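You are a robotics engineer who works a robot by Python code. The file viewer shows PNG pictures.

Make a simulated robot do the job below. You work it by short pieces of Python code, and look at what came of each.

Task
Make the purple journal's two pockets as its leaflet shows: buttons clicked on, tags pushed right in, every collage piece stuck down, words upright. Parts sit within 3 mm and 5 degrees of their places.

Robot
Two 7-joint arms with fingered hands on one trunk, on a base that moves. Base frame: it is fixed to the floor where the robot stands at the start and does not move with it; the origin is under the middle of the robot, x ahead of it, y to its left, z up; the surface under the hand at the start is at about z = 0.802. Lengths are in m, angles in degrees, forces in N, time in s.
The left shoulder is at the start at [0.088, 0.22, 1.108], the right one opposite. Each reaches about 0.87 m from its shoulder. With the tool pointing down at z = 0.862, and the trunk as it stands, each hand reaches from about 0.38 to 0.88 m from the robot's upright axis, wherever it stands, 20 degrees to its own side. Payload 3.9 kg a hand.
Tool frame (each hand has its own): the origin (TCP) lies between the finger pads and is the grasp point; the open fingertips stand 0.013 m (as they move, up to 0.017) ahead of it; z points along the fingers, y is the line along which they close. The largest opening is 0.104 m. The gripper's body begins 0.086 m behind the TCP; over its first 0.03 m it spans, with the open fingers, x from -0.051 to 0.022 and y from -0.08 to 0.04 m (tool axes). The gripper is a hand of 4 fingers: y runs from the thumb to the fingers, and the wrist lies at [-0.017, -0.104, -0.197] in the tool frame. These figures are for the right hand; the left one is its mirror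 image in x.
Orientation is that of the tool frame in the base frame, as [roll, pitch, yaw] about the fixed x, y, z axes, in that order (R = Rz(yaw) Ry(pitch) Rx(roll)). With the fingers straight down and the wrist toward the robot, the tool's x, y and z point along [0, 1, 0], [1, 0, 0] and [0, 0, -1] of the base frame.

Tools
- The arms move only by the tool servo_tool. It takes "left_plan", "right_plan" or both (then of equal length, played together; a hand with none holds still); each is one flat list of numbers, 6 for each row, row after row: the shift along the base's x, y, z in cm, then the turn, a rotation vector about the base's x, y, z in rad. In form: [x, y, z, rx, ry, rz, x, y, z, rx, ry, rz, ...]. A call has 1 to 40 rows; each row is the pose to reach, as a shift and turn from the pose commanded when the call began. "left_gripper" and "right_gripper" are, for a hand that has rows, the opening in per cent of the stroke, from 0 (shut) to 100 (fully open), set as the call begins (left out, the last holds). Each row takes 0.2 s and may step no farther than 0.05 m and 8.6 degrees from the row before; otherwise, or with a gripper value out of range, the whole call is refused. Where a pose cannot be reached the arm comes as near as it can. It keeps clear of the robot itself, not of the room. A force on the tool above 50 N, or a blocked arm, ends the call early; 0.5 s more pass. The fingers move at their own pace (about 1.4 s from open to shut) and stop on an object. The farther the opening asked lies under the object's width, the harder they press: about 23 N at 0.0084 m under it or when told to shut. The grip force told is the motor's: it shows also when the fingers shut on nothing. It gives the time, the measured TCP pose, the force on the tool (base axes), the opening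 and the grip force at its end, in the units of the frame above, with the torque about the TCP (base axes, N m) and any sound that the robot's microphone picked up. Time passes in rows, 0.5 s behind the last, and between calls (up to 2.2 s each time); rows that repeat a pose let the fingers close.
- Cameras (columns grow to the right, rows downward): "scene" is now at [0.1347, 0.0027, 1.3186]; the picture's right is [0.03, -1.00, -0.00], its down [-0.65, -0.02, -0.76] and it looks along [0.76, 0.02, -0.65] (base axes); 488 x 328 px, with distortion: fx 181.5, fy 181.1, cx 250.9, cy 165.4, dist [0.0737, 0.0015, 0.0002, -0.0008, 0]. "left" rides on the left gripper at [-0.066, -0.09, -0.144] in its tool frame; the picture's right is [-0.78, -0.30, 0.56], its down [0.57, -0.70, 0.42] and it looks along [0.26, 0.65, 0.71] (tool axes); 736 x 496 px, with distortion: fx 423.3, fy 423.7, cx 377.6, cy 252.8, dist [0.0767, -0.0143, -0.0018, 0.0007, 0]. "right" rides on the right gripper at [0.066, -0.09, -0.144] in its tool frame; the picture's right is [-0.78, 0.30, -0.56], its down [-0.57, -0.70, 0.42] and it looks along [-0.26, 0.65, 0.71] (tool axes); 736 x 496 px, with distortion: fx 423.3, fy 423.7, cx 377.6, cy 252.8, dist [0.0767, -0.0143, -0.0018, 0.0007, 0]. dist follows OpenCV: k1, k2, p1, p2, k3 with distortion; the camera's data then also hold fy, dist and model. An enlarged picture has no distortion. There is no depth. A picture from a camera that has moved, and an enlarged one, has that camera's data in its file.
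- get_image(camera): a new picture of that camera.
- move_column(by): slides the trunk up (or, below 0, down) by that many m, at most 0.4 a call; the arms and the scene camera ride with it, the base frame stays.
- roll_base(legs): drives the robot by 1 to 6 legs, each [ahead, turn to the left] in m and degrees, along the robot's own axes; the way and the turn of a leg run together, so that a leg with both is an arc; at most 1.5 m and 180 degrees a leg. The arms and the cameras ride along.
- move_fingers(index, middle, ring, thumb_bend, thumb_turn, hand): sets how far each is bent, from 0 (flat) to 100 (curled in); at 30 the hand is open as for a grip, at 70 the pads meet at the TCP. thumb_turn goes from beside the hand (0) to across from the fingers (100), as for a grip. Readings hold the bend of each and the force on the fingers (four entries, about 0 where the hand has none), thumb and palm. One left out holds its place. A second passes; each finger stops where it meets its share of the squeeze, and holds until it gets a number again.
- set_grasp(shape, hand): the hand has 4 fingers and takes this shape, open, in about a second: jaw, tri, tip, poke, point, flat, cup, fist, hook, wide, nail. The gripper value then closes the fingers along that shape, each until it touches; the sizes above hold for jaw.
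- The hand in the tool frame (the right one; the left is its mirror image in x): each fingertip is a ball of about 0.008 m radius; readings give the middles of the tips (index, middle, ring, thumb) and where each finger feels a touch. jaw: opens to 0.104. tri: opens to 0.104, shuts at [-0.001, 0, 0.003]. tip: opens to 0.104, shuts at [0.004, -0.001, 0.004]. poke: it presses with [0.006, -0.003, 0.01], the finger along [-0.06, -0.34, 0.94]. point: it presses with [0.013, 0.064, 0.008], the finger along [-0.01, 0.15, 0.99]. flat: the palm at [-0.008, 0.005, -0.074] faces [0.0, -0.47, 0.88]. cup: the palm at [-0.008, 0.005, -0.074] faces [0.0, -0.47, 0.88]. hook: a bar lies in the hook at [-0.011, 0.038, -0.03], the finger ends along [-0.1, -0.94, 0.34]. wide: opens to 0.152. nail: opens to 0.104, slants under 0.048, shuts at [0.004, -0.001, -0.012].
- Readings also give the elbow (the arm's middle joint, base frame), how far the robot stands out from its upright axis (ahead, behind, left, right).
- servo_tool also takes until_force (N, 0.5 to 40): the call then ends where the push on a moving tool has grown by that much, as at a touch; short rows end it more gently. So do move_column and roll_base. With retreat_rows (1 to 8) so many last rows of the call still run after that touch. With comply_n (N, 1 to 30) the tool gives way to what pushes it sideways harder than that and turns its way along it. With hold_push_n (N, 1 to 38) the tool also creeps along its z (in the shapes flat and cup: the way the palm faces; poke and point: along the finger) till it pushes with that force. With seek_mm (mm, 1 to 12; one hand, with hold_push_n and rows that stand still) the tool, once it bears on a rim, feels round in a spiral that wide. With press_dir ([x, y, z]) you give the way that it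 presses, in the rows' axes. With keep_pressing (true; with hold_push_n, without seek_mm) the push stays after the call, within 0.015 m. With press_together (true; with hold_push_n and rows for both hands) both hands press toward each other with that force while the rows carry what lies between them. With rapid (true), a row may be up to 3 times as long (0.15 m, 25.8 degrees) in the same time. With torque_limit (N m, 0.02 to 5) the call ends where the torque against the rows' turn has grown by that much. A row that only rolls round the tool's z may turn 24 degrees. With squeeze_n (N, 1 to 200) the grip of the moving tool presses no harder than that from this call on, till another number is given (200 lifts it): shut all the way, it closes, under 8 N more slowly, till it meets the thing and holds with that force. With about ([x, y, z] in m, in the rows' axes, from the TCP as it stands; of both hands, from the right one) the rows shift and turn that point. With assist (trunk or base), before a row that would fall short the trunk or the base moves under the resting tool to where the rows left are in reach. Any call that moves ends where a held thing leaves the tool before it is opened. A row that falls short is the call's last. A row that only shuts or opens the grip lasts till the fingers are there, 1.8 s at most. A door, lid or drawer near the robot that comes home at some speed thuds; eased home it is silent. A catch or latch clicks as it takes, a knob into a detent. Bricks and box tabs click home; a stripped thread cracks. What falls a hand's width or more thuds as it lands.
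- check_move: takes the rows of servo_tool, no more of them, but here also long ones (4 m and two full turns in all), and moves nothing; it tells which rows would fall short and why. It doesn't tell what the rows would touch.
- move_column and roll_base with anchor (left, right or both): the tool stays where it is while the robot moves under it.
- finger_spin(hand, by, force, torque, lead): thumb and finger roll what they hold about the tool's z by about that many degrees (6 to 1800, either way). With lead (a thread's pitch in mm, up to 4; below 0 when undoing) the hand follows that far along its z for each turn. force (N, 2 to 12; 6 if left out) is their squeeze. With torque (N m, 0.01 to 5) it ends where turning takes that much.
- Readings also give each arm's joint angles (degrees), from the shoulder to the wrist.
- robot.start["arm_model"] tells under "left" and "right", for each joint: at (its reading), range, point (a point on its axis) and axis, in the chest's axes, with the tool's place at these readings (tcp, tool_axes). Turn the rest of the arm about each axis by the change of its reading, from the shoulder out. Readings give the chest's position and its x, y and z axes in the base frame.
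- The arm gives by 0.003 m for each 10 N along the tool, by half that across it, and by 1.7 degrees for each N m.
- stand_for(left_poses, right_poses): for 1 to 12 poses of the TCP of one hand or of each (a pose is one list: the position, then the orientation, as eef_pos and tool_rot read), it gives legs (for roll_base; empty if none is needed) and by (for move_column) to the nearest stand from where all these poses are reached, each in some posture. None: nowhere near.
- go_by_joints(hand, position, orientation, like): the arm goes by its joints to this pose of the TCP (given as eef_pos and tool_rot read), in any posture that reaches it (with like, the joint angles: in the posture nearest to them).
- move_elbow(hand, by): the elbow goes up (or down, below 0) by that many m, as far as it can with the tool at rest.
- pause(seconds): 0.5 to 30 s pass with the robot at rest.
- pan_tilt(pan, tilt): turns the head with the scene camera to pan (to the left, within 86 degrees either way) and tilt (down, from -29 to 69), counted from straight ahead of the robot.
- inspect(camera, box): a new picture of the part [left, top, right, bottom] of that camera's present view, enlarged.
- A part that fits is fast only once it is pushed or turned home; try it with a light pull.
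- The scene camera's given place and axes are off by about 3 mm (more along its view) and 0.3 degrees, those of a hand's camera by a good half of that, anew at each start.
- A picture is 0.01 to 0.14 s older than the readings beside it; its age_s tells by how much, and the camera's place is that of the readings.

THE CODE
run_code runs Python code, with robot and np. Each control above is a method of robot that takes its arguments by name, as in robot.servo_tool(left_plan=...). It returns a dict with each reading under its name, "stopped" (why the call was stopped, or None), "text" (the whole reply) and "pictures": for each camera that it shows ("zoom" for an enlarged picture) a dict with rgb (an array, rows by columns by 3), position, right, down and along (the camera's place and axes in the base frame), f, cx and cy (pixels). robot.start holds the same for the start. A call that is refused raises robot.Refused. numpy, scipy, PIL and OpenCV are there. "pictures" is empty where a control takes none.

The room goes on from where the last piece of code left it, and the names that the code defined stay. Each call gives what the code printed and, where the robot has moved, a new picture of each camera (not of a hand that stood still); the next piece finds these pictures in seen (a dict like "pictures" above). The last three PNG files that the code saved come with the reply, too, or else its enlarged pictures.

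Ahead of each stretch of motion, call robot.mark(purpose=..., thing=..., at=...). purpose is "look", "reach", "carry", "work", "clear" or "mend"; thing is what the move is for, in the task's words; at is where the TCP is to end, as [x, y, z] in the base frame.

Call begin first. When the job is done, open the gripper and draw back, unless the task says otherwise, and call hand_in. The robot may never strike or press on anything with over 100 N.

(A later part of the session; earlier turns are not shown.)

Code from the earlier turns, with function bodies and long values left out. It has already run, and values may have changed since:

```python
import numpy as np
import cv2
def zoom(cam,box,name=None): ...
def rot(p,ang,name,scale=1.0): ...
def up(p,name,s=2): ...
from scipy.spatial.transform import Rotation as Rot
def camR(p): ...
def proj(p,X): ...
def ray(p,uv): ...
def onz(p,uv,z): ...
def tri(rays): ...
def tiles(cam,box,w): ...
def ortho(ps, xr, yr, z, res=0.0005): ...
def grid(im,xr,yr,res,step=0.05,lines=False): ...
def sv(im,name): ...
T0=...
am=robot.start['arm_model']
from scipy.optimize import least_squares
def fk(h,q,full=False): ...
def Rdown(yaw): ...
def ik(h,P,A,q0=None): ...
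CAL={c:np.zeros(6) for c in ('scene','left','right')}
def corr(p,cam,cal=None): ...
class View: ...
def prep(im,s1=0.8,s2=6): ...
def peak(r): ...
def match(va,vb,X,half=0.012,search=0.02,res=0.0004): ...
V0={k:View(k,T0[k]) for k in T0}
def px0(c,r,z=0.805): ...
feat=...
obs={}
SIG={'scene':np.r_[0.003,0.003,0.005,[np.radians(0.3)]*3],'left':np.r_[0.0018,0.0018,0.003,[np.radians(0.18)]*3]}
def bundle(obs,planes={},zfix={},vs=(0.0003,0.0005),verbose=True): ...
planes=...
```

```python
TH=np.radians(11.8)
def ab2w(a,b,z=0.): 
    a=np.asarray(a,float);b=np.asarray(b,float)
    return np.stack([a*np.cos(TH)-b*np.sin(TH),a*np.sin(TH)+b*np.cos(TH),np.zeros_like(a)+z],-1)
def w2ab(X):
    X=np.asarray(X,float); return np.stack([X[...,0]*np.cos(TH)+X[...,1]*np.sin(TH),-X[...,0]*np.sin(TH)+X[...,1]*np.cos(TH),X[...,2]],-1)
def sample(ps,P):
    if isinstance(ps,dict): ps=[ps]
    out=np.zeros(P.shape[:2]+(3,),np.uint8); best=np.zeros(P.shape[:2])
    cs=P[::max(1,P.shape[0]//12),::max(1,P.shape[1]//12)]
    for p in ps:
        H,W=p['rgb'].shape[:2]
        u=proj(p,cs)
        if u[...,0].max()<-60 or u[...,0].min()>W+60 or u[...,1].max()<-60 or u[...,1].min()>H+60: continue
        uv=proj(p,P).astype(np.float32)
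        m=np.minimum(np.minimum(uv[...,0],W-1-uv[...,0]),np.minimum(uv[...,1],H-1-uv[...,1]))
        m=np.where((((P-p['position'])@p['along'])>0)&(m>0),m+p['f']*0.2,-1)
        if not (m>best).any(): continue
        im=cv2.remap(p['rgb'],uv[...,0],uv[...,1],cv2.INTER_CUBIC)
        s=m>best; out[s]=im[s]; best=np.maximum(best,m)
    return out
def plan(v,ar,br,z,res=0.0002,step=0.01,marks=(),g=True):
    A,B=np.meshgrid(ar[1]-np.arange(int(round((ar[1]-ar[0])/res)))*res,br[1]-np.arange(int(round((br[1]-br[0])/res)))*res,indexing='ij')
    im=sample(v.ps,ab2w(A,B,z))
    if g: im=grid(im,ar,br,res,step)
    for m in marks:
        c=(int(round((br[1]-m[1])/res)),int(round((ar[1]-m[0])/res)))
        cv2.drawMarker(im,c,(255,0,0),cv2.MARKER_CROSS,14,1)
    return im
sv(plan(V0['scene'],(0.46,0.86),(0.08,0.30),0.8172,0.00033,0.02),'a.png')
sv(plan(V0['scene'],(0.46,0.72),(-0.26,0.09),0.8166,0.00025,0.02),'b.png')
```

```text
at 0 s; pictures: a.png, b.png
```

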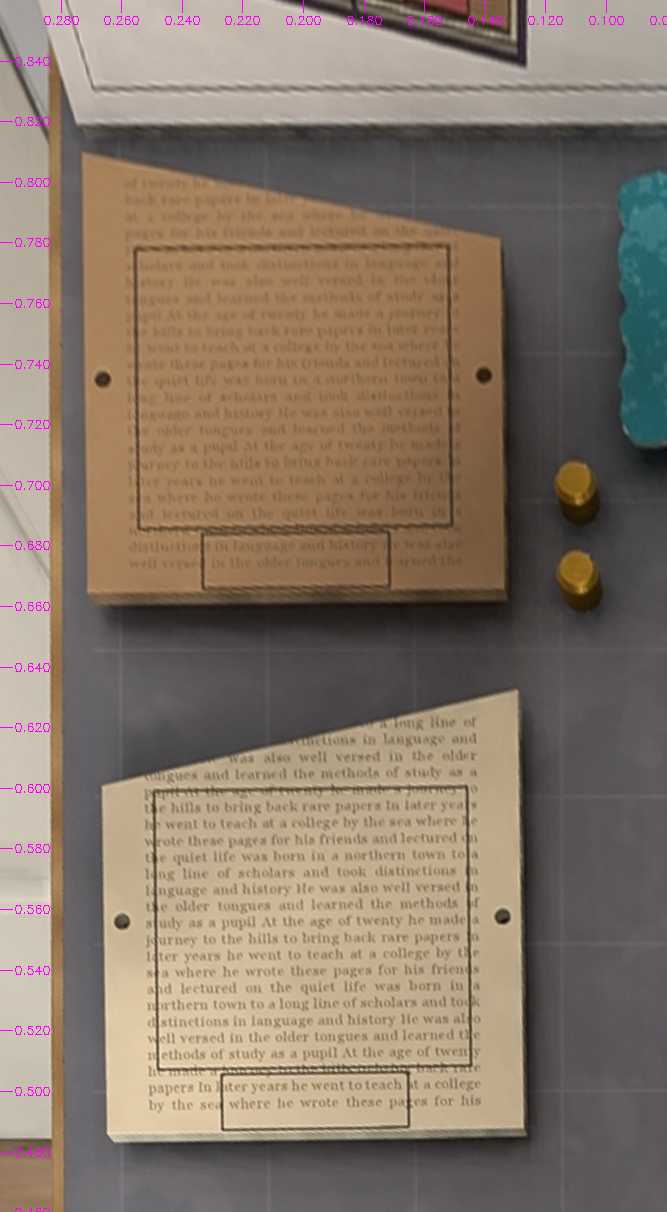

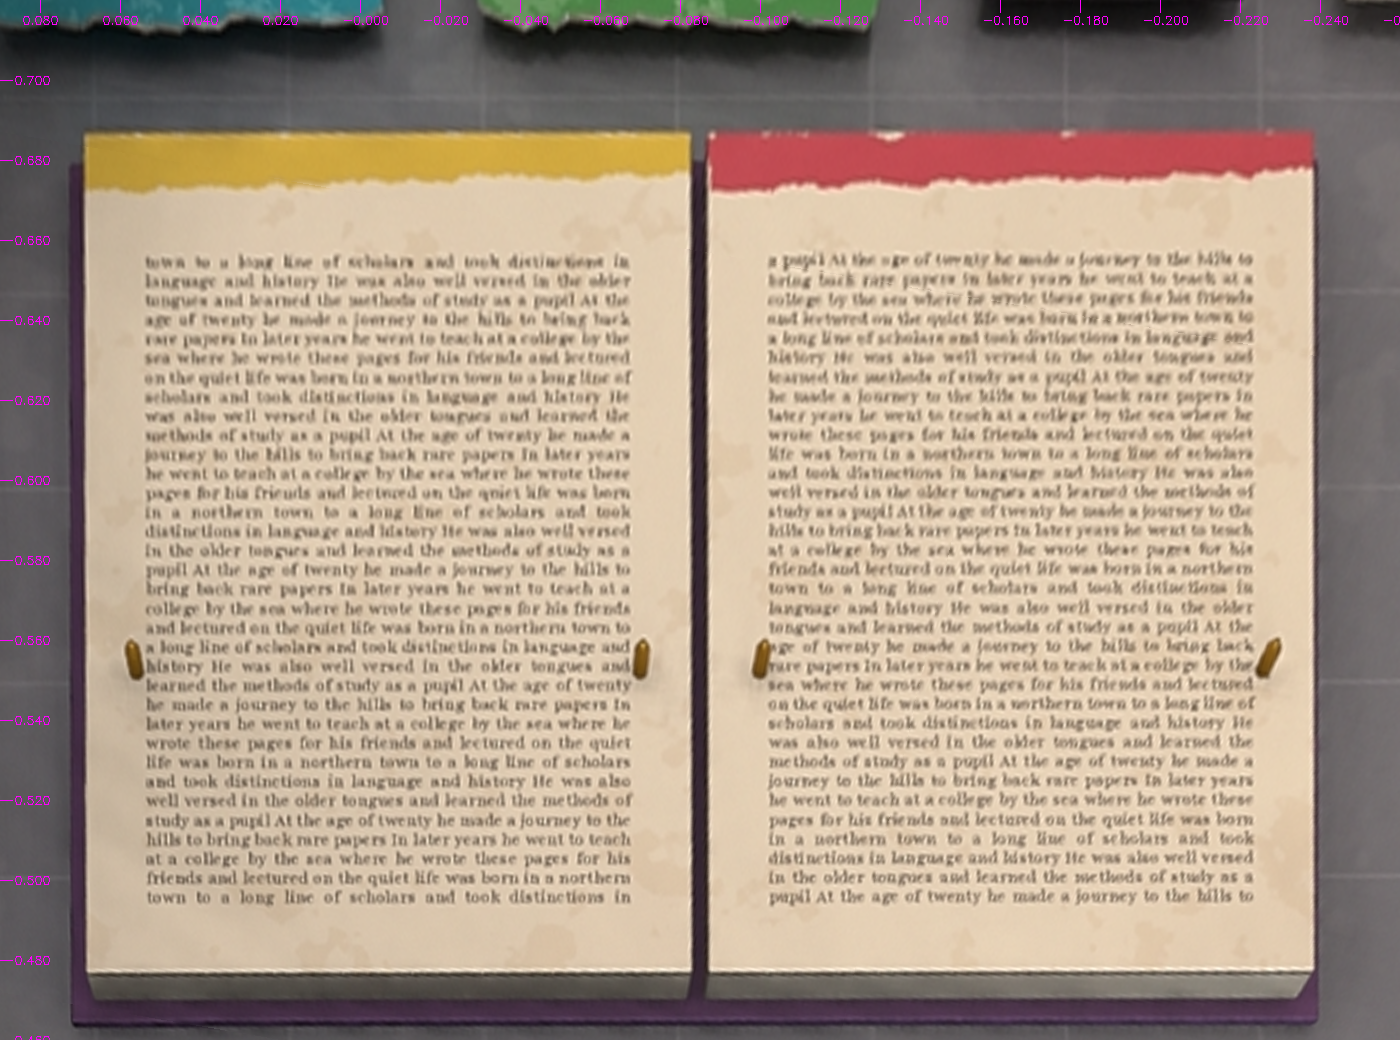

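```python
THD=11.8
S=dict(robot.start)
def upd(r):
    global S
    S.update({k:v for k,v in r.items() if k not in('pictures',)}); return r
def pose(h): return np.array(S[h+'_eef_pos'],float),Rot.from_euler('xyz',S[h+'_tool_rot'],degrees=True).as_matrix()
def tips(h):
    P,R=pose(h); return P+np.array(S[h+'_fingertips'])@R.T
def rows(h,wps,v=0.04,w=7.0,blend=0.03,n=None,start=None):
    """wps: list of (pos,R). smooth path, eased; v = peak m/row, w = peak deg/row"""
    P0,R0=pose(h) if start is None else start
    pts=[np.zeros(6)]
    for P,R in wps:
        pts.append(np.r_[np.array(P)-P0,Rot.from_matrix((R0 if R is None else R)@R0.T).as_rotvec()] if R is not None else np.r_[np.array(P)-P0,pts[-1][3:]])
    pts=np.array(pts); sc=np.r_[[1]*3,[v/np.radians(w)]*3]
    def ln(d): return max(np.linalg.norm(d[:3]),np.linalg.norm(d[3:])*sc[3])
    dense=[pts[0]]
    for i in range(1,len(pts)-1):
        a,b,c=pts[i-1],pts[i],pts[i+1]
        l1,l2=ln(b-a),ln(c-b); r=min(blend,0.5*l1,0.5*l2)
        if r<1e-6: continue
        p=b+(a-b)*r/l1; q=b+(c-b)*r/l2
        for t in np.linspace(0,1,9): dense.append((1-t)**2*p+2*t*(1-t)*b+t*t*q)
    dense.append(pts[-1]); dense=np.array(dense)
    s=np.r_[0,np.cumsum([ln(d) for d in np.diff(dense,axis=0)])]+np.arange(len(dense))*1e-9
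    L=s[-1]
    def prof(n):
        k=min(3,n/2.); t=(np.arange(n)+0.5); u=np.minimum(1,np.minimum(t/k,(n-t)/(k*1.2))); return np.cumsum(u)/u.sum(),1/u.sum()*u.max()
    if n is None:
        n=1
        while prof(n)[1]*L>v and n<40: n+=1
    ss=prof(n)[0]*L
    out=np.stack([np.interp(ss,s,dense[:,j]) for j in range(6)],1); out[:,:3]*=100
    return out
def brief(r,hs=('left','right')):
    for h in hs:
        P,R=pose(h)
        print(h,'ab',np.round(w2ab(P),4),'rot',S[h+'_tool_rot'],'F',S[h+'_wrist_force'],'gap',S[h+'_finger_gap'],'gf',S[h+'_gripper_force'],'ff',S[h+'_finger forces'])
    if r.get('stopped'): print('STOPPED:',r['stopped'])
    for l in r['text'].split('\n'):
        k=l.split(':')[0]
        if not any(k.startswith(x) for x in ('left_','right_','t','trunk','robot x','stands','chest','head')) or 'sound' in l or 'touch' in l: print('  >',l)
def go(left=None,right=None,lg=None,rg=None,v=0.04,w=7.0,blend=0.03,hold=0,check=False,quiet=False,**kw):
    W={h:x for h,x in (('left',left),('right',right)) if x is not None}
    n=max(len(rows(h,x,v,w,blend)) for h,x in W.items())
    a={}
    for h,x in W.items():
        r=rows(h,x,v,w,blend,n)
        if hold: r=np.vstack([r]+[r[-1:]]*hold)
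        a[h+'_plan']=[float(round(t,5)) for t in r.ravel()]
    if check: print(robot.check_move(**a)['text']); return
    if lg is not None: a['left_gripper']=lg
    if rg is not None: a['right_gripper']=rg
    r=upd(robot.servo_tool(**a,**kw))
    if not quiet: brief(r,list(W))
    return r
def Rj(yaw): return Rdown(THD+yaw)
def J(a,b,z): return ab2w(a,b,z)
go(left=[(J(0.552,0.192,0.90),Rj(5))],right=[(J(0.52,-0.375,0.93),Rj(60))],check=True)
for h,P,R in (('left',J(0.552,0.192,0.81),Rj(5)),('left',J(0.73,0.2,0.81),Rj(-12)),('left',J(0.55,-0.007,0.82),Rj(5)),('left',J(0.55,-0.163,0.82),Rj(-12)),('right',J(0.52,-0.375,0.93),Rj(60)),('right',J(0.52,-0.375,0.81),Rj(60)),('right',J(0.55,-0.1,0.83),Rj(60))):
    q,e=ik(h,P-np.array(S['chest position']),R); print(h,np.round(q),round(e,1))
```

```text
every row is in reach
left fingertips at the last pose, as now bent (base frame): [[0.56, 0.306, 0.897], [0.555, 0.328, 0.896], [0.548, 0.351, 0.9], [0.443, 0.283, 0.9]]
right fingertips at the last pose, as now bent (base frame): [[0.592, -0.2, 0.926], [0.614, -0.206, 0.925], [0.637, -0.214, 0.929], [0.566, -0.317, 0.928]]
left [  0.  50. -15. 130.  19. -84.  54.] 0.0
left [ 30.  49. -22.  90.  41. -66.  25.] 0.0
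left [ 33.  39. -49. 120.  15. -99.  78.] 0.0
left [ 49.  22. -58. 101.  18. -91.  71.] 0.0
right [ 38.  56. -12.  97.  92. -90. -38.] 0.0
right [ 30.  53. -19.  94.  87. -79. -46.] 0.0
right [ 47.  36. -46. 104.  68. -69. -11.] 0.0
at 0 s; pictures: scene
```

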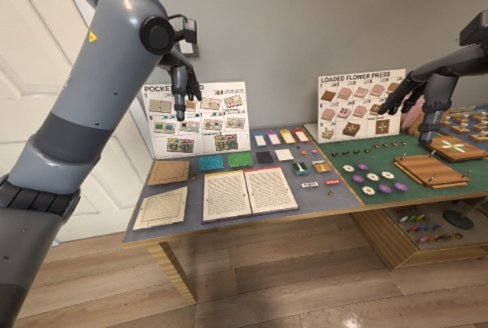

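```python
robot.mark(purpose='reach',thing='cream pocket',at=[float(x) for x in J(0.552,0.192,0.88)])
r=upd(robot.set_grasp(shape='wide',hand='left')); print(S['left_fingertips'],S['left_finger_gap'],S['left_bend'])
r=go(left=[(J(0.552,0.192,0.88),Rj(5))],right=[(J(0.52,-0.375,0.93),Rj(60))],lg=94)
print(r['text'])
```

```text
[[-0.0153, 0.0814, -0.0129], [0.0116, 0.0822, -0.0125], [0.0372, 0.0792, -0.013], [0.0002, -0.0826, -0.0135]] 0.1432 [15.0, 16.0, 16.0, 0.0, 96.0]
left ab [0.5486 0.1941 0.8815] rot [-179.9, 0.0, 106.9] F [-0.4, 0.4, 0.1] gap 0.142 gf 0.0 ff [0.0, 0.0, 0.1, 0.0, 0.1, 0.0]
right ab [ 0.52   -0.3735  0.9285] rot [-180.0, -0.1, 161.6] F [-0.2, 0.4, -0.1] gap 0.1035 gf 0.1 ff [0.0, 0.0, 0.0, 0.0, 0.0, 0.1]
  > left joints allow a turn about the tool's z of: [240.0, -90.0]
  > right joints allow a turn about the tool's z of: [200.0, -140.0]
t: 4.3
left_eef_pos: [0.4973, 0.3022, 0.8815]
left_tool_rot: [-179.9, 0.0, 106.9]
left_wrist_force: [-0.4, 0.4, 0.1]
left_torque: [0.0, -0.02, -0.05]
left_finger_gap: 0.142
left_gripper_force: 0.0
left_shape: wide
left_bend: [18.0, 19.0, 16.0, 0.0, 96.0]
left_finger forces: [0.0, 0.0, 0.1, 0.0, 0.1, 0.0]
left_fingertips: [[-0.0142, 0.0777, -0.01], [0.0104, 0.0795, -0.0087], [0.0372, 0.0792, -0.013], [0.0002, -0.0802, -0.0113]]
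left_joint angles: [5.8, 69.7, -12.8, 136.7, 37.5, -84.6, 65.5]
left_elbow: [0.1182, 0.49, 0.9942]
right_eef_pos: [0.5854, -0.2593, 0.9285]
right_tool_rot: [-180.0, -0.1, 161.6]
right_wrist_force: [-0.2, 0.4, -0.1]
right_torque: [-0.01, -0.02, 0.01]
right_finger_gap: 0.1035
right_gripper_force: 0.1
right_shape: jaw
right_bend: [30.0, 30.0, 30.0, 30.0, 98.0]
right_finger forces: [0.0, 0.0, 0.0, 0.0, 0.0, 0.1]
right_fingertips: [[0.0115, 0.0587, 0.0034], [-0.0108, 0.0598, 0.0038], [-0.0353, 0.06, 0.0002], [0.0004, -0.0596, 0.0008]]
right_joint angles: [38.8, 58.0, -14.8, 97.4, 94.0, -87.7, -38.0]
right_elbow: [0.2441, -0.4426, 1.0078]
left joints allow a turn about the tool's z of: [240.0, -90.0]
right joints allow a turn about the tool's z of: [200.0, -140.0]
trunk travel left (down, up): [-0.55, 0.39]
robot x, y, heading: [0.0008, 0.0028, -0.1]
stands out: [0.65, 0.235, 0.568, 0.522]
chest position: [-0.0002, -0.0004, 1.0961]
chest axes: [[1.0, 0.0, -0.0001], [0.0, 1.0, 0.0001], [0.0001, -0.0001, 1.0]]
head pan, tilt: [1.9, 40.7]
at 4 s; pictures: scene, right, left
```

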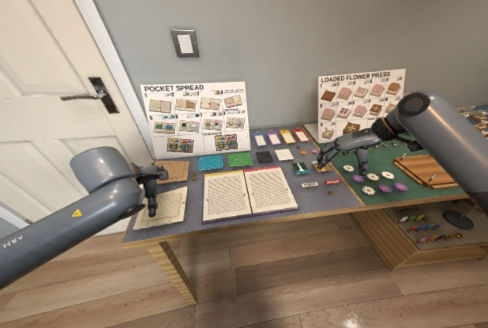

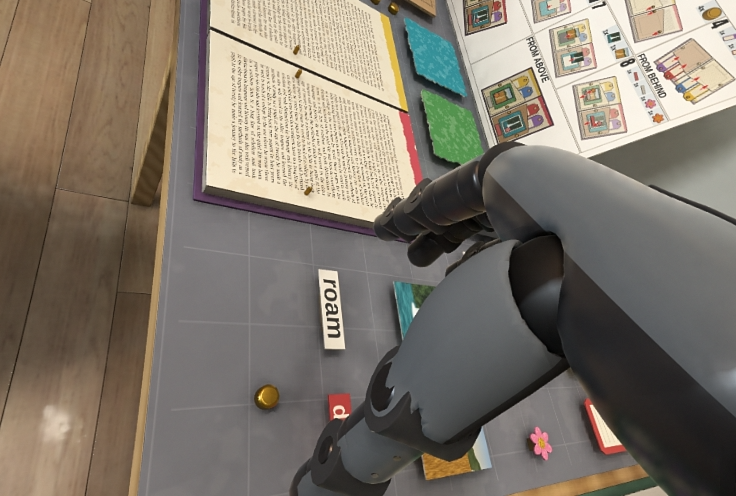

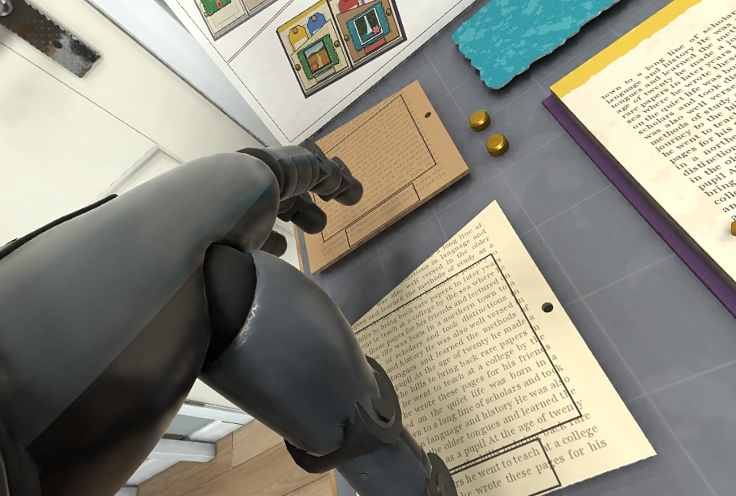

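```python
def snap(cam,ar=None,br=None,z=0.815,w=None):
    p=robot.get_image(camera=cam)['pictures'][cam]; H,W=p['rgb'].shape[:2]
    if ar is None: return View(cam,[p])
    A,B=np.meshgrid(np.linspace(*ar,12),np.linspace(*br,12)); P=ab2w(A,B,z).reshape(-1,3)
    P=P[(P-p['position'])@p['along']>0.03]
    uv=proj(corr(p,cam),P); ok=(uv[:,0]>-40)&(uv[:,0]<W+40)&(uv[:,1]>-40)&(uv[:,1]<H+40)
    if not ok.any(): return View(cam,[p])
    uv=uv[ok]; box=[max(0,uv[:,0].min()-4),max(0,uv[:,1].min()-4),min(W,uv[:,0].max()+4),min(H,uv[:,1].max()+4)]
    w=w or (82 if cam=='scene' else 200)
    return View(cam,[p]+tiles(cam,box,w))
L1=snap('left',(0.46,0.82),(-0.05,0.28)); R1=snap('right',(0.46,0.85),(-0.45,0.12)); S1=snap('scene',(0.46,0.85),(-0.45,0.28))
print(len(L1.raw),len(R1.raw),len(S1.raw))
up(zoom('scene',[142,80,222,125]),'a.png',2.2)
def addview(v,keys=None,search=0.006,thr=0.75,half=0.01):
    n=0
    for k in (keys or list(obs)):
        X,o=obs[k]
        if any(u is v for u,_ in o): continue
        best=None
        for u,nn in sorted(o,key=lambda t:np.linalg.norm(t[0].pos-X))[:2]:
            m=match(u,v,u.at(nn,X[2]),half,search,0.0003)
            if m and m[2]>thr and (best is None or m[2]>best[2]): best=m
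        if best: o.append((v,best[1])); n+=1; print(k,round(best[2],2),np.round(best[3][:2]*1000,1),end='; ')
    print('->',n)
def newpt(k,v,a,b,z,plane=None):
    X=J(a,b,z); obs[k]=(X,[(v,v.nd(X))])
    if plane: planes.setdefault(plane,[]).append(k)
for i,(a,b) in enumerate([(0.51,0.16),(0.555,0.145),(0.595,0.155),(0.56,0.19),(0.52,0.2)]): newpt('cream%d'%i,V0['scene'],a,b,0.8172,'brown')
for i,(a,b) in enumerate([(0.69,0.165),(0.68,0.23),(0.74,0.17)]): newpt('brownx%d'%i,V0['scene'],a,b,0.8172,'brown')
for i,(a,b) in enumerate([(0.505,-0.115),(0.505,-0.21),(0.60,-0.12),(0.645,-0.115),(0.57,-0.17),(0.505,-0.05),(0.60,0.04),(0.645,0.04),(0.60,-0.05)]): newpt('pg%d'%i,V0['scene'],a,b,0.8166,'page')
for v in (L1,R1,V0['left'],V0['right']): addview(v)
for k in list(obs):
    if len(obs[k][1])<2: del obs[k]
addview(S1)
Z=bundle(obs,planes)
for v in (L1,R1,S1,*V0.values()): print(v.cam,np.round(v.extra[:3]*1000,2),np.round(np.degrees(v.extra[3:]),3))
```

```text
16 16 13
teal1 0.86 [-1.1 -0.3]; teal3 0.98 [-1.2 -0.3]; pgL1 0.97 [-1.3 -0.3]; brownTR 0.91 [-0.7 -0.2]; brownhole 0.89 [-0.8  0.1]; brownBR 0.94 [-1.2 -0.1]; cream0 0.94 [-1.1 -0.2]; cream1 0.91 [-1.5 -0.2]; cream2 0.94 [-1. -0.]; cream3 0.92 [-1.  -0.1]; cream4 0.87 [-1.1 -0.3]; brownx0 0.81 [-0.9 -0.1]; brownx1 0.9 [-0.5  0.2]; brownx2 0.89 [-0.6  0. ]; pg6 0.86 [-1.5 -0.3]; pg7 0.82 [-1.3 -0.4]; -> 16
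teal1 0.94 [ 1.7 -3.4]; teal2 0.94 [ 0.8 -3.5]; teal3 0.95 [ 0.9 -3.5]; green4 0.78 [ 0.3 -3.4]; roam 0.96 [ 0.3 -1.7]; pink 0.87 [-0.4 -2.6]; pgL1 0.94 [ 2.6 -1.5]; pgL2 0.96 [ 1.1 -2.1]; pgL4 0.97 [ 1.2 -1.8]; pgR3 0.76 [ 0.7 -1.9]; brownTR 0.88 [ 1.  -3.9]; pg0 0.87 [ 1.1 -1.7]; pg1 0.81 [ 0.9 -2. ]; pg2 0.83 [ 0.9 -1.9]; pg4 0.77 [ 0.8 -2. ]; pg5 0.9 [ 1.2 -1.5]; pg7 0.93 [ 2.7 -1.5]; pg8 0.78 [ 1.2 -1.9]; -> 18
brownx2 0.79 [-0.1 -0. ]; pg3 0.8 [0.  0.1]; pg6 0.96 [1.5 0.2]; pg7 0.96 [1.3 0.3]; pg8 0.87 [ 0.1 -0. ]; -> 5
-> 0
cream0 0.95 [-0.1 -0.1]; cream4 0.93 [-0.  -0.1]; pg5 0.95 [-0.1 -0.1]; -> 3
scene [-0.1 -2.2  9.3] [-0.15 -0.35 -0.21]
left [-1.2 -2.6  1.2] [-0.26  0.   -0.01]
right [-0.5  1.9  1. ] [-0.18 -0.03 -0.14]
rms mm 0.06424748003254305 max 0.29972111233699666 blackTR {'page': np.float64(0.8154), 'torn': np.float64(0.813), 'brown': np.float64(0.8157), 'photo': np.float64(0.8128), 'mat': np.float64(0.8126), 'label': np.float64(0.8126)}
left [ 0.19 -0.08  0.11] [-0.006  0.018 -0.014]
right [-0.01 -0.1  -0.03] [ 0.036 -0.009 -0.036]
scene [-0.02 -0.    0.02] [ 0.001 -0.001 -0.001]
scene [ 0.02 -0.02  0.  ] [-0.002 -0.002 -0.001]
right [-0.    0.15  0.04] [-0.043  0.008  0.031]
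left [-0.23  0.02 -0.09] [ 0.    -0.018  0.014]
at 4 s; pictures: a.png
```

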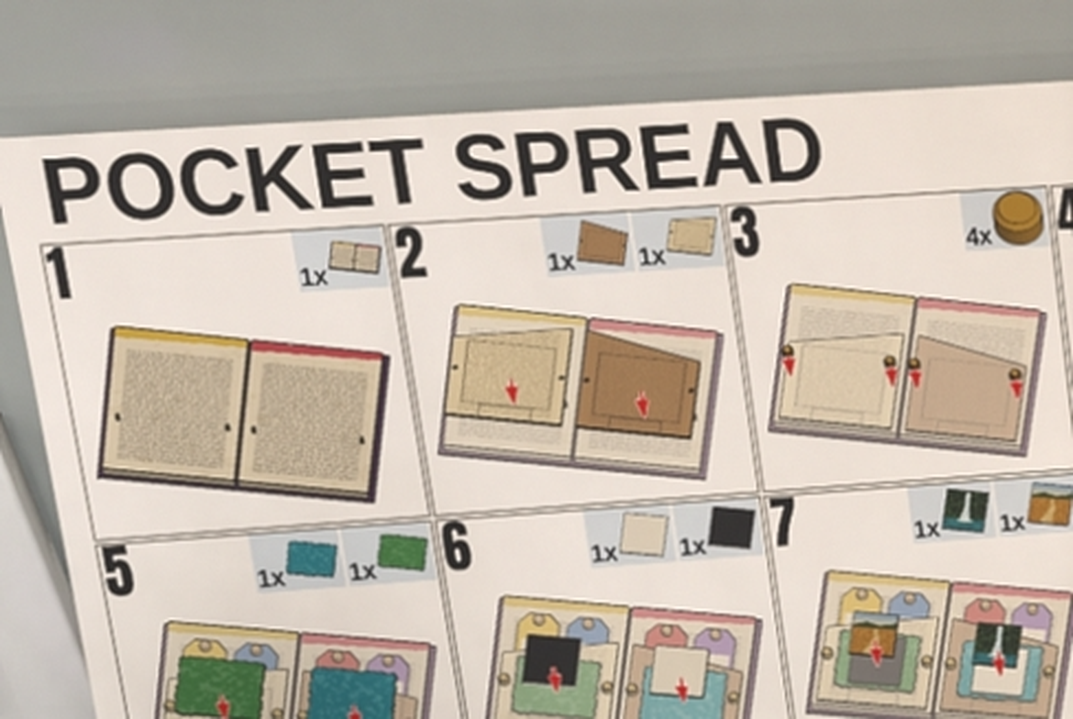

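```python
def drawtips(p,cam,hs,name,s=1.5,rad=0.008):
    q=corr(p,cam); im=cv2.resize(p['rgb'],None,fx=s,fy=s,interpolation=cv2.INTER_CUBIC)
    for h in hs:
        for t in tips(h):
            if (t-q['position'])@q['along']<0.02: continue
            d=t-q['position']; d/=np.linalg.norm(d); e1=np.cross(d,[0.3,0.2,1]);e1/=np.linalg.norm(e1);e2=np.cross(d,e1)
            c=proj(q,t+rad*(np.outer(np.cos(np.linspace(0,6.3,40)),e1)+np.outer(np.sin(np.linspace(0,6.3,40)),e2)))
            cv2.polylines(im,[np.int32(((c+0.5)*s-0.5)*16)],True,(255,0,0),1,cv2.LINE_AA,4)
    if name: sv(im,name)
    return im
def zoomat(cam,X,wpx):
    p=robot.get_image(camera=cam)['pictures'][cam]; H,W=p['rgb'].shape[:2]; u=proj(corr(p,cam),X); h=wpx*H/W
    x0=min(max(u[0]-wpx/2,0),W-wpx);y0=min(max(u[1]-h/2,0),H-h)
    return zoom(cam,[int(x0),int(y0),int(x0+wpx),int(y0+h)])
drawtips(zoomat('scene',tips('left').mean(0)+[0,0,0.01],82),'scene',['left'],'a.png',2.4)
drawtips(zoomat('left',tips('left')[1],130),'left',['left'],'b.png',1.4)
sv(np.hstack([plan(v,(0.47,0.66),(-0.42,-0.24),0.802,0.0004,0.02) for v in (V0['scene'],V0['right'],R1)]),'c.png')
```

```text
at 4 s; pictures: a.png, b.png, c.png
```

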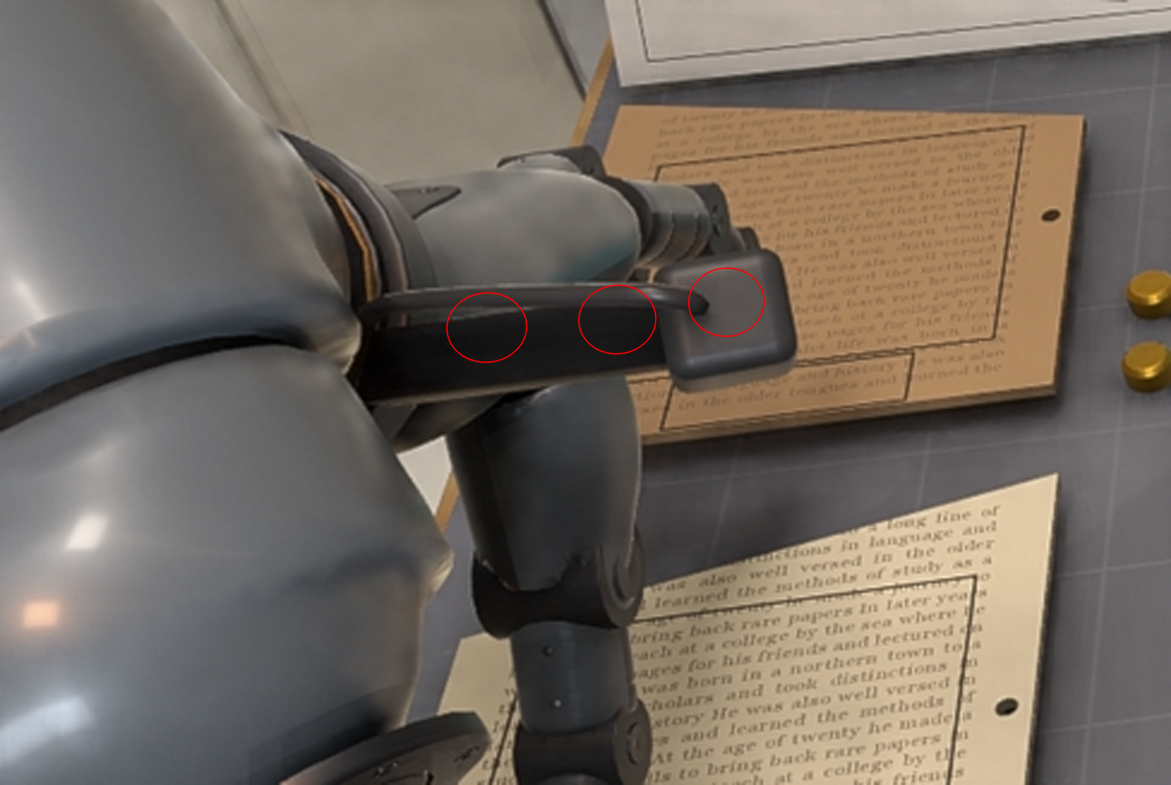

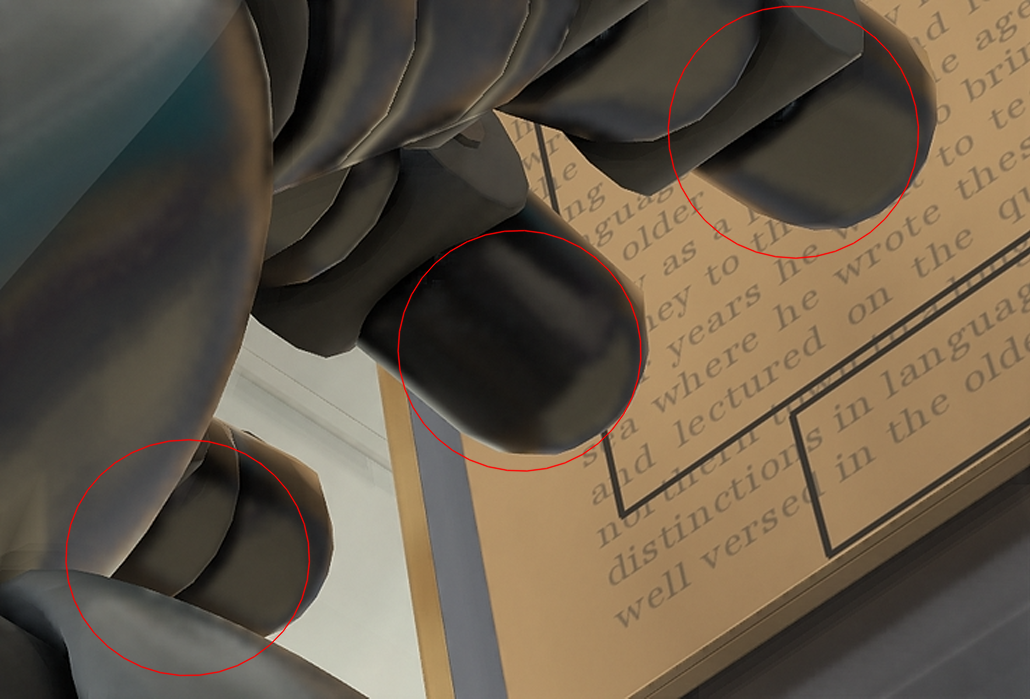

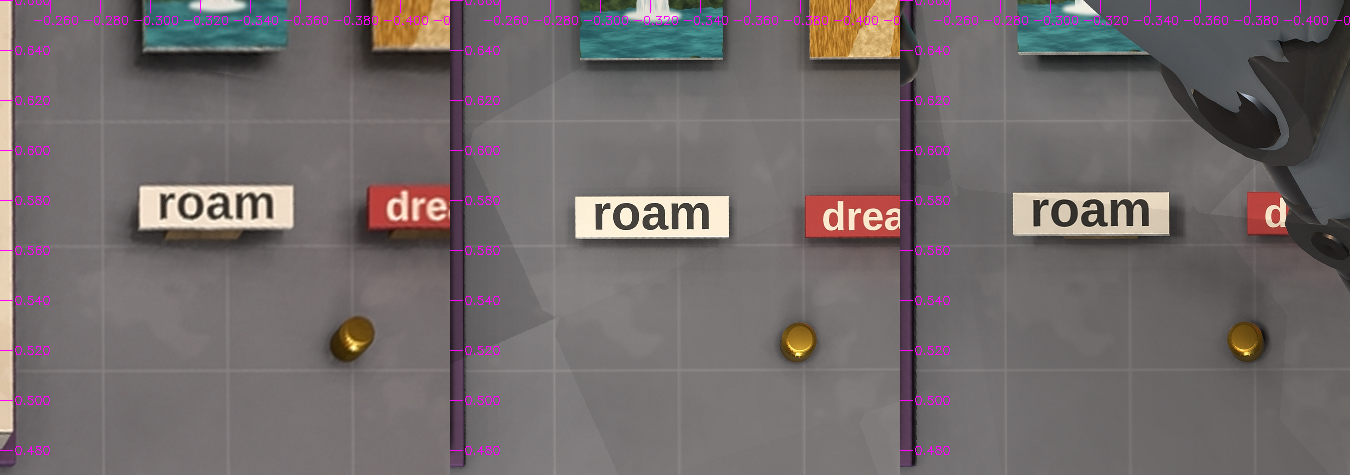

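```python
sv(np.hstack([plan(v,(0.47,0.65),(0.115,0.28),0.8157,0.00025,0.02) for v in (V0['scene'],L1)]),'a.png')
sv(np.hstack([plan(v,(0.65,0.83),(0.115,0.28),0.8157,0.00025,0.02) for v in (S1,L1)]),'b.png')
```

```text
at 4 s; pictures: a.png, b.png
```

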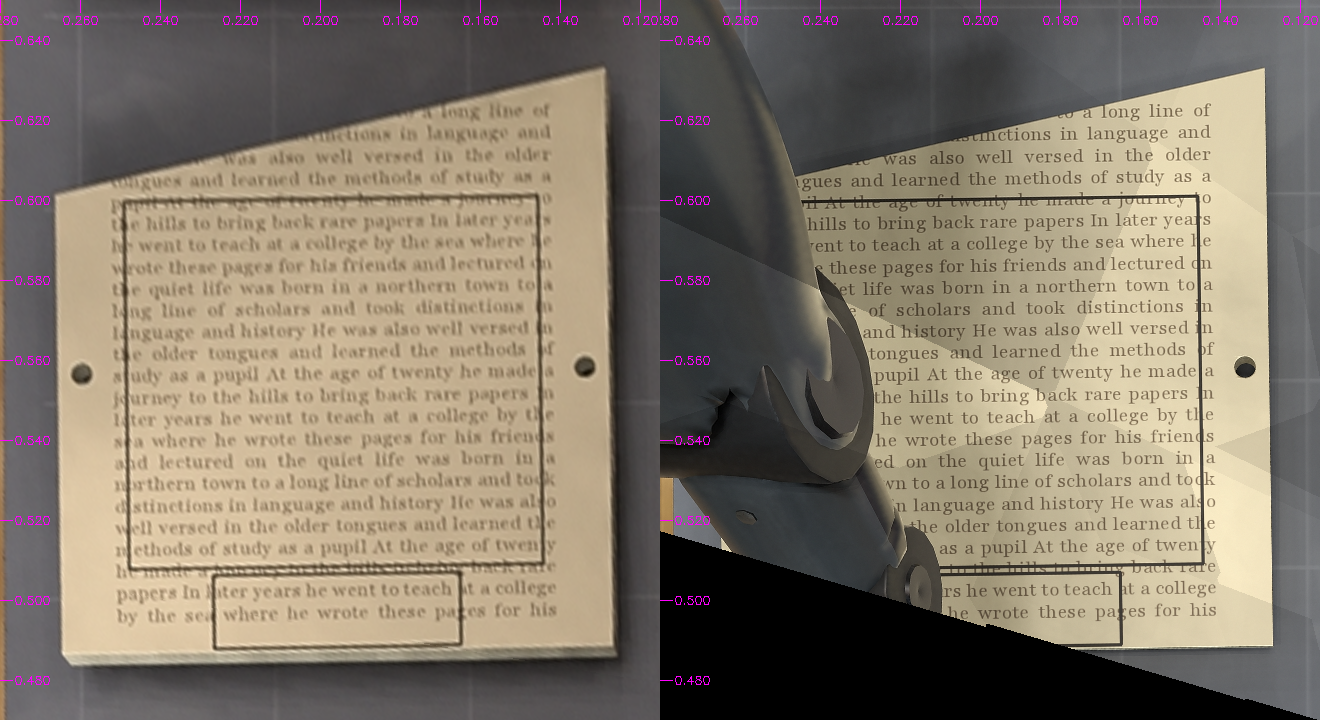

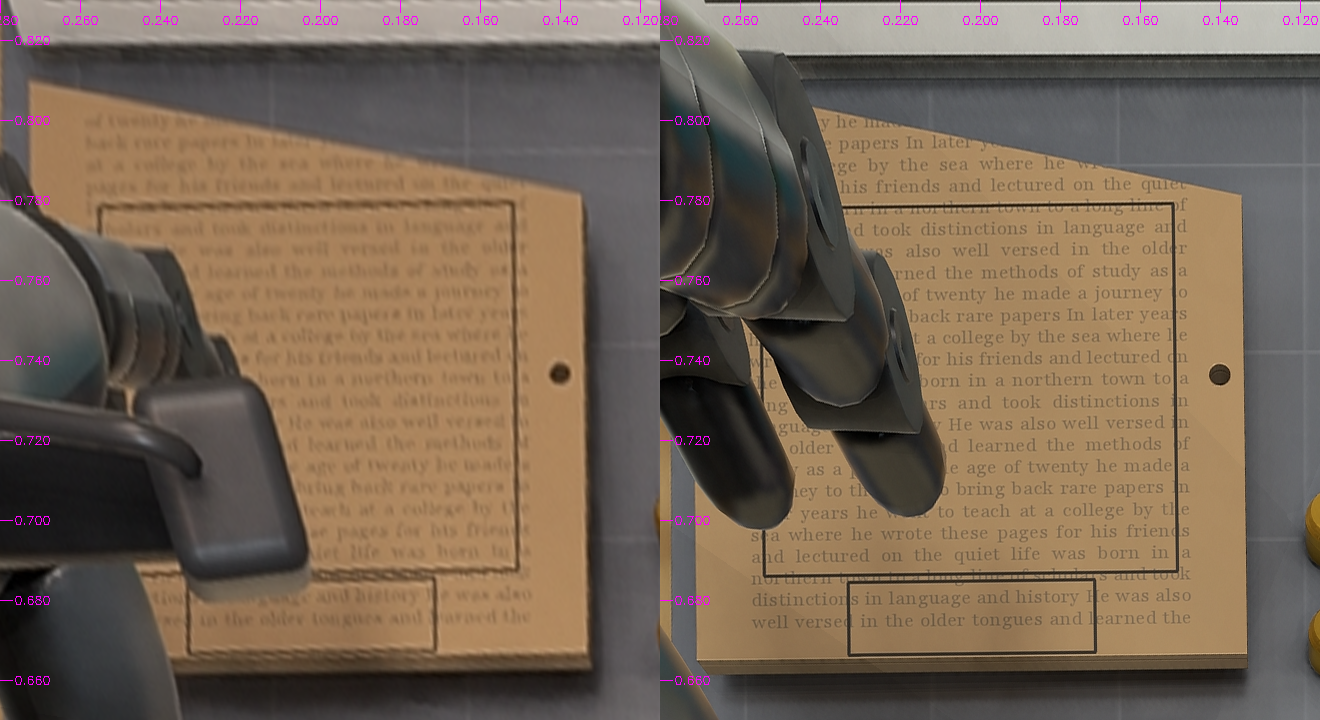

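```python
G=J(0.5523,0.190,0.8103)
robot.mark(purpose='reach',thing='cream pocket',at=[float(x) for x in G])
r=go(left=[(G+[0,0,0.03],Rj(9)),(G+[0,0,0.012],Rj(9))],v=0.02,blend=0.01)
print(np.round(w2ab(tips('left')),4),S['left_joint angles'])
```

```text
left ab [0.5539 0.1875 0.8217] rot [-179.8, 0.0, 110.5] F [-0.5, -0.9, -0.5] gap 0.142 gf 0.1 ff [0.0, 0.0, 0.0, 0.1, 0.1, 0.1]
  > left joints allow a turn about the tool's z of: [240.0, -90.0]
[[0.6329 0.1852 0.8314]
 [0.631  0.2098 0.8301]
 [0.6267 0.2362 0.8344]
 [0.4747 0.1756 0.8333]] [6.1, 65.2, -23.0, 131.8, 26.5, -81.7, 70.3]
at 6 s; pictures: scene, left
```

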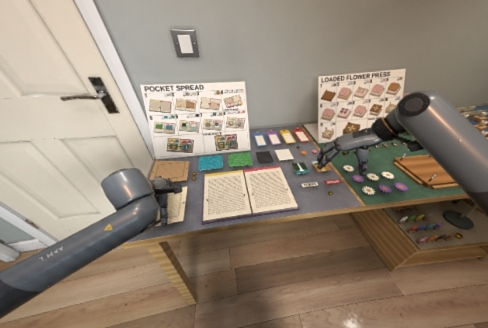

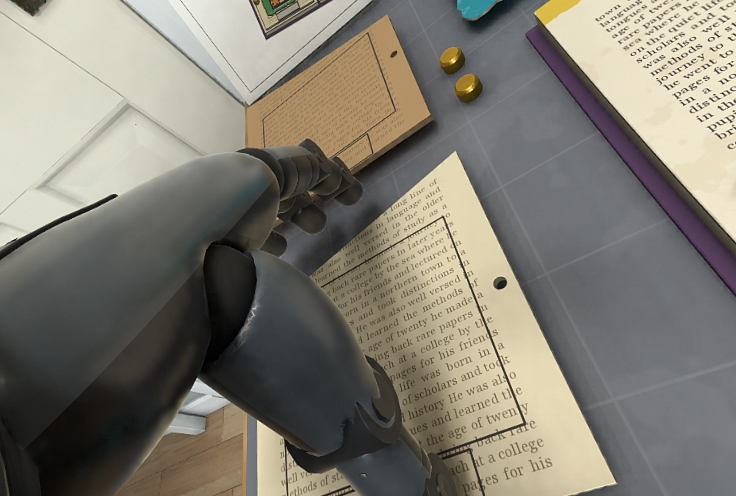

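```python
r=robot.get_image(camera='left'); print(r['text'][:600]); print(r.keys()); p=r['pictures']['left']; P,R=pose('left'); print(R.T@(p['position']-P))
L2=snap('left',(0.46,0.82),(-0.05,0.28)); addview(L2)
```

```text
taken
dict_keys(['stopped', 'text', 'taken', 'pictures'])
[-0.06540738 -0.08911606 -0.14248979]
brownTR 0.97 [3.1 3.8]; brownhole 0.92 [2.  3.3]; brownBR 0.9 [2.4 3.5]; cream0 0.97 [0.6 2.9]; cream1 0.94 [1.1 3. ]; cream2 0.95 [1.3 3.1]; brownx0 0.9 [2.4 3.8]; brownx2 0.93 [2.2 3.6]; -> 8
at 6 s; pictures: 163_zoom.png, 164_zoom.png, 165_zoom.png
```

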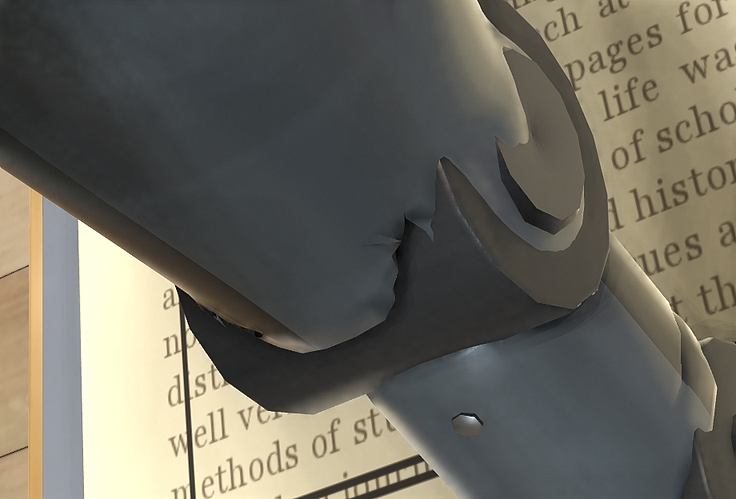

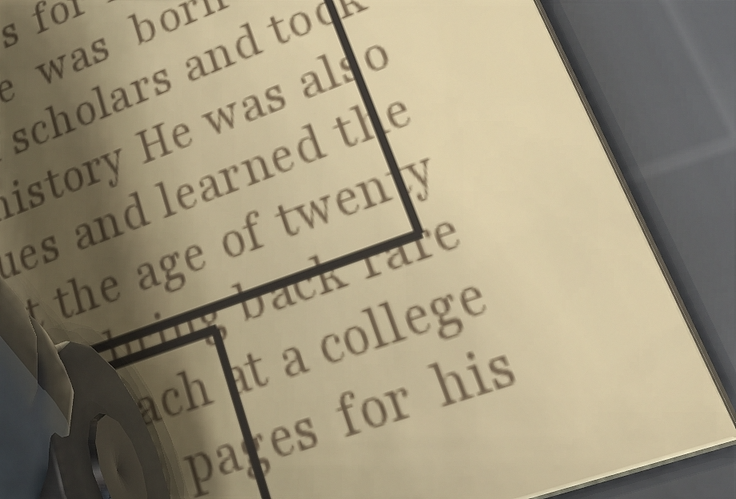

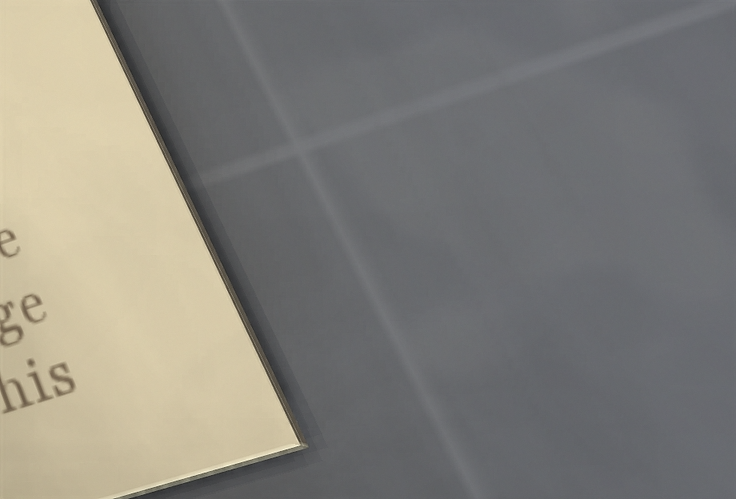

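```python
import copy
for vs in ((0.0002,0.0003),(0.001,0.002)):
    Z=bundle(obs,planes,vs=vs)
    for v in (V0['left'],L1,L2,V0['right'],R1,V0['scene'],S1): print(v.cam,np.round(v.extra[:3]*1000,2),np.round(np.degrees(v.extra[3:]),3))
for v,(P,e) in ((V0['left'],(robot.start['left_eef_pos'],robot.start['left_tool_rot'])),(L1,([0.4973,0.3022,0.8815],[-179.9,0,106.9])),(L2,(S['left_eef_pos'],S['left_tool_rot'])),(V0['right'],(robot.start['right_eef_pos'],robot.start['right_tool_rot'])),(R1,(S['right_eef_pos'],S['right_tool_rot']))):
    R=Rot.from_euler('xyz',e,degrees=True).as_matrix(); p=v.raw[0]
    print(np.round(R.T@(p['position']-np.array(P)),4),np.round(camR(p)@R,4).ravel())
print(V0['scene'].raw[0]['position'],S1.raw[0]['position'],V0['scene'].raw[0]['along'],S1.raw[0]['along'],robot.get_image(camera='scene')['pictures']['scene']['position'])
sv(plan(L2,(0.47,0.65),(0.115,0.28),0.8157,0.0003,0.02),'a.png')
```

```text
scene [ 0.8 -2.   9.1] [-0.12 -0.46 -0.22]
left [-0.6 -2.5  0.4] [-0.28 -0.13 -0.01]
right [-0.3  1.8  0.8] [-0.13 -0.04 -0.19]
rms mm 0.07679872047425124 max 0.33270471318638534 brownx1 {'page': np.float64(0.8157), 'torn': np.float64(0.8134), 'brown': np.float64(0.8162), 'photo': np.float64(0.8129), 'mat': np.float64(0.8129), 'label': np.float64(0.8127)}
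left [-0.29 -0.03 -0.05] [ 0.003 -0.016  0.004]
left [-0.18 -0.14  0.25] [-0.015 -0.007 -0.027]
left [ 2.15  0.15 -0.17] [0.009 0.025 0.02 ]
right [-0.04  0.14  0.03] [-0.025  0.002  0.017]
right [ 0.03 -0.12 -0.02] [ 0.023 -0.002 -0.019]
scene [ 0.01 -0.   -0.01] [-0.001 -0.001 -0.   ]
scene [-0.01 -0.01  0.02] [ 0.001  0.    -0.   ]
scene [-0.7 -1.7  8.1] [-0.11 -0.29 -0.19]
left [-0.6 -1.6 -0. ] [-0.15  0.04 -0.02]
right [-0.7  1.3 -0.2] [-0.18 -0.   -0.11]
rms mm 0.06026917515843222 max 0.3320405892179668 blackTR {'page': np.float64(0.8164), 'torn': np.float64(0.814), 'brown': np.float64(0.8166), 'photo': np.float64(0.8139), 'mat': np.float64(0.8135), 'label': np.float64(0.8137)}
left [-0.66 -0.13 -0.22] [-0.042 -0.08   0.02 ]
left [-0.89 -0.41  0.31] [-0.058  0.036 -0.048]
left [ 1.61  0.09 -0.09] [0.044 0.058 0.019]
right [ 0.09  0.72 -0.23] [-0.106  0.01   0.031]
right [-0.32 -0.31  0.2 ] [ 0.032 -0.012 -0.076]
scene [ 0.07 -0.2   0.11] [-0.019 -0.027 -0.01 ]
scene [-0.15  0.02  0.14] [ 0.003 -0.011 -0.017]
[-0.0669 -0.0911 -0.1422] [-0.7754 -0.2985  0.5564  0.5732 -0.7023  0.4221  0.2648  0.6462  0.7157]
[-0.0672 -0.091  -0.142 ] [-0.7756 -0.2972  0.5569  0.5734 -0.7006  0.4247  0.2639  0.6487  0.7138]
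[-0.0654 -0.0891 -0.1425] [-0.775  -0.2961  0.5583  0.5732 -0.7016  0.4234  0.2663  0.6482  0.7134]
[ 0.0672 -0.0886 -0.1416] [-0.7748  0.2977 -0.5577 -0.5749 -0.6988  0.4256 -0.263   0.6504  0.7126]
[ 0.0641 -0.0908 -0.142 ] [-0.7759  0.2963 -0.5569 -0.5731 -0.7001  0.426  -0.2637  0.6497  0.713 ]
[0.1347 0.0027 1.3186] [0.1346 0.0026 1.3182] [ 0.7575  0.0247 -0.6524] [ 0.7575  0.0247 -0.6523] [0.1348 0.0027 1.3182]
at 6 s; pictures: a.png
```

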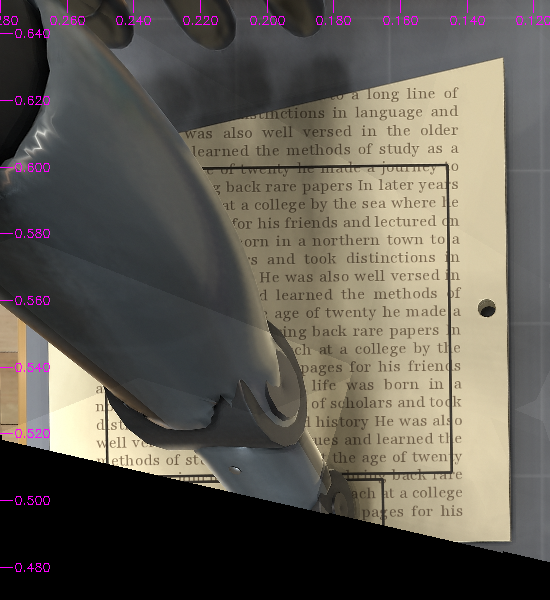

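```python
print(seen['left']['position'],L2.raw[0]['position'],L2.raw[1]['position'],seen['left']['right'],L2.raw[0]['right'])
r=robot.check_move(left_plan=[0,0,0,0,0,0]); print(r.keys()); print(r['text']); print(np.round(tips('left'),4))
for h,q,P in (('left',robot.start['left_joint angles'],robot.start['left_eef_pos']),('left',[5.8,69.7,-12.8,136.7,37.5,-84.6,65.5],[0.4973,0.3022,0.8815]),('left',S['left_joint angles'],S['left_eef_pos']),('right',robot.start['right_joint angles'],robot.start['right_eef_pos']),('right',S['right_joint angles'],S['right_eef_pos'])):
    p,A=fk(h,q); print(h,np.round((p+np.array(S['chest position'])-P)*1000,1))
print(S['right_eef_pos'],S['right_tool_rot'],robot.get_image(camera='right')['pictures']['right']['position'],R1.raw[0]['position'])
```

```text
[0.4438 0.2045 0.9645] [0.4438 0.2045 0.9645] [0.4438 0.2045 0.9645] [-0.0078 -0.8303 -0.5574] [-0.0078 -0.8303 -0.5574]
dict_keys(['stopped', 'text', 'every row is in reach', 'left fingertips at the last pose, as now bent (base frame)', 'pictures'])
every row is in reach
left fingertips at the last pose, as now bent (base frame): [[0.583, 0.312, 0.831], [0.575, 0.335, 0.83], [0.566, 0.36, 0.834], [0.43, 0.269, 0.832]]
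[[0.5817 0.3107 0.8314]
 [0.5748 0.3344 0.8301]
 [0.5651 0.3594 0.8344]
 [0.4287 0.2689 0.8333]]
left [-1.  -0.2  0. ]
left [ 0.2 -0.6 -1.7]
left [ 0.8  0.1 -1.5]
right [-0.5  1.  -1.9]
right [-0.3 -0.9 -0.3]
[0.5855, -0.2593, 0.9286] [-180.0, -0.1, 161.6] [ 0.4963 -0.3251  1.0708] [ 0.4963 -0.3253  1.0707]
at 6 s; pictures: scene
```

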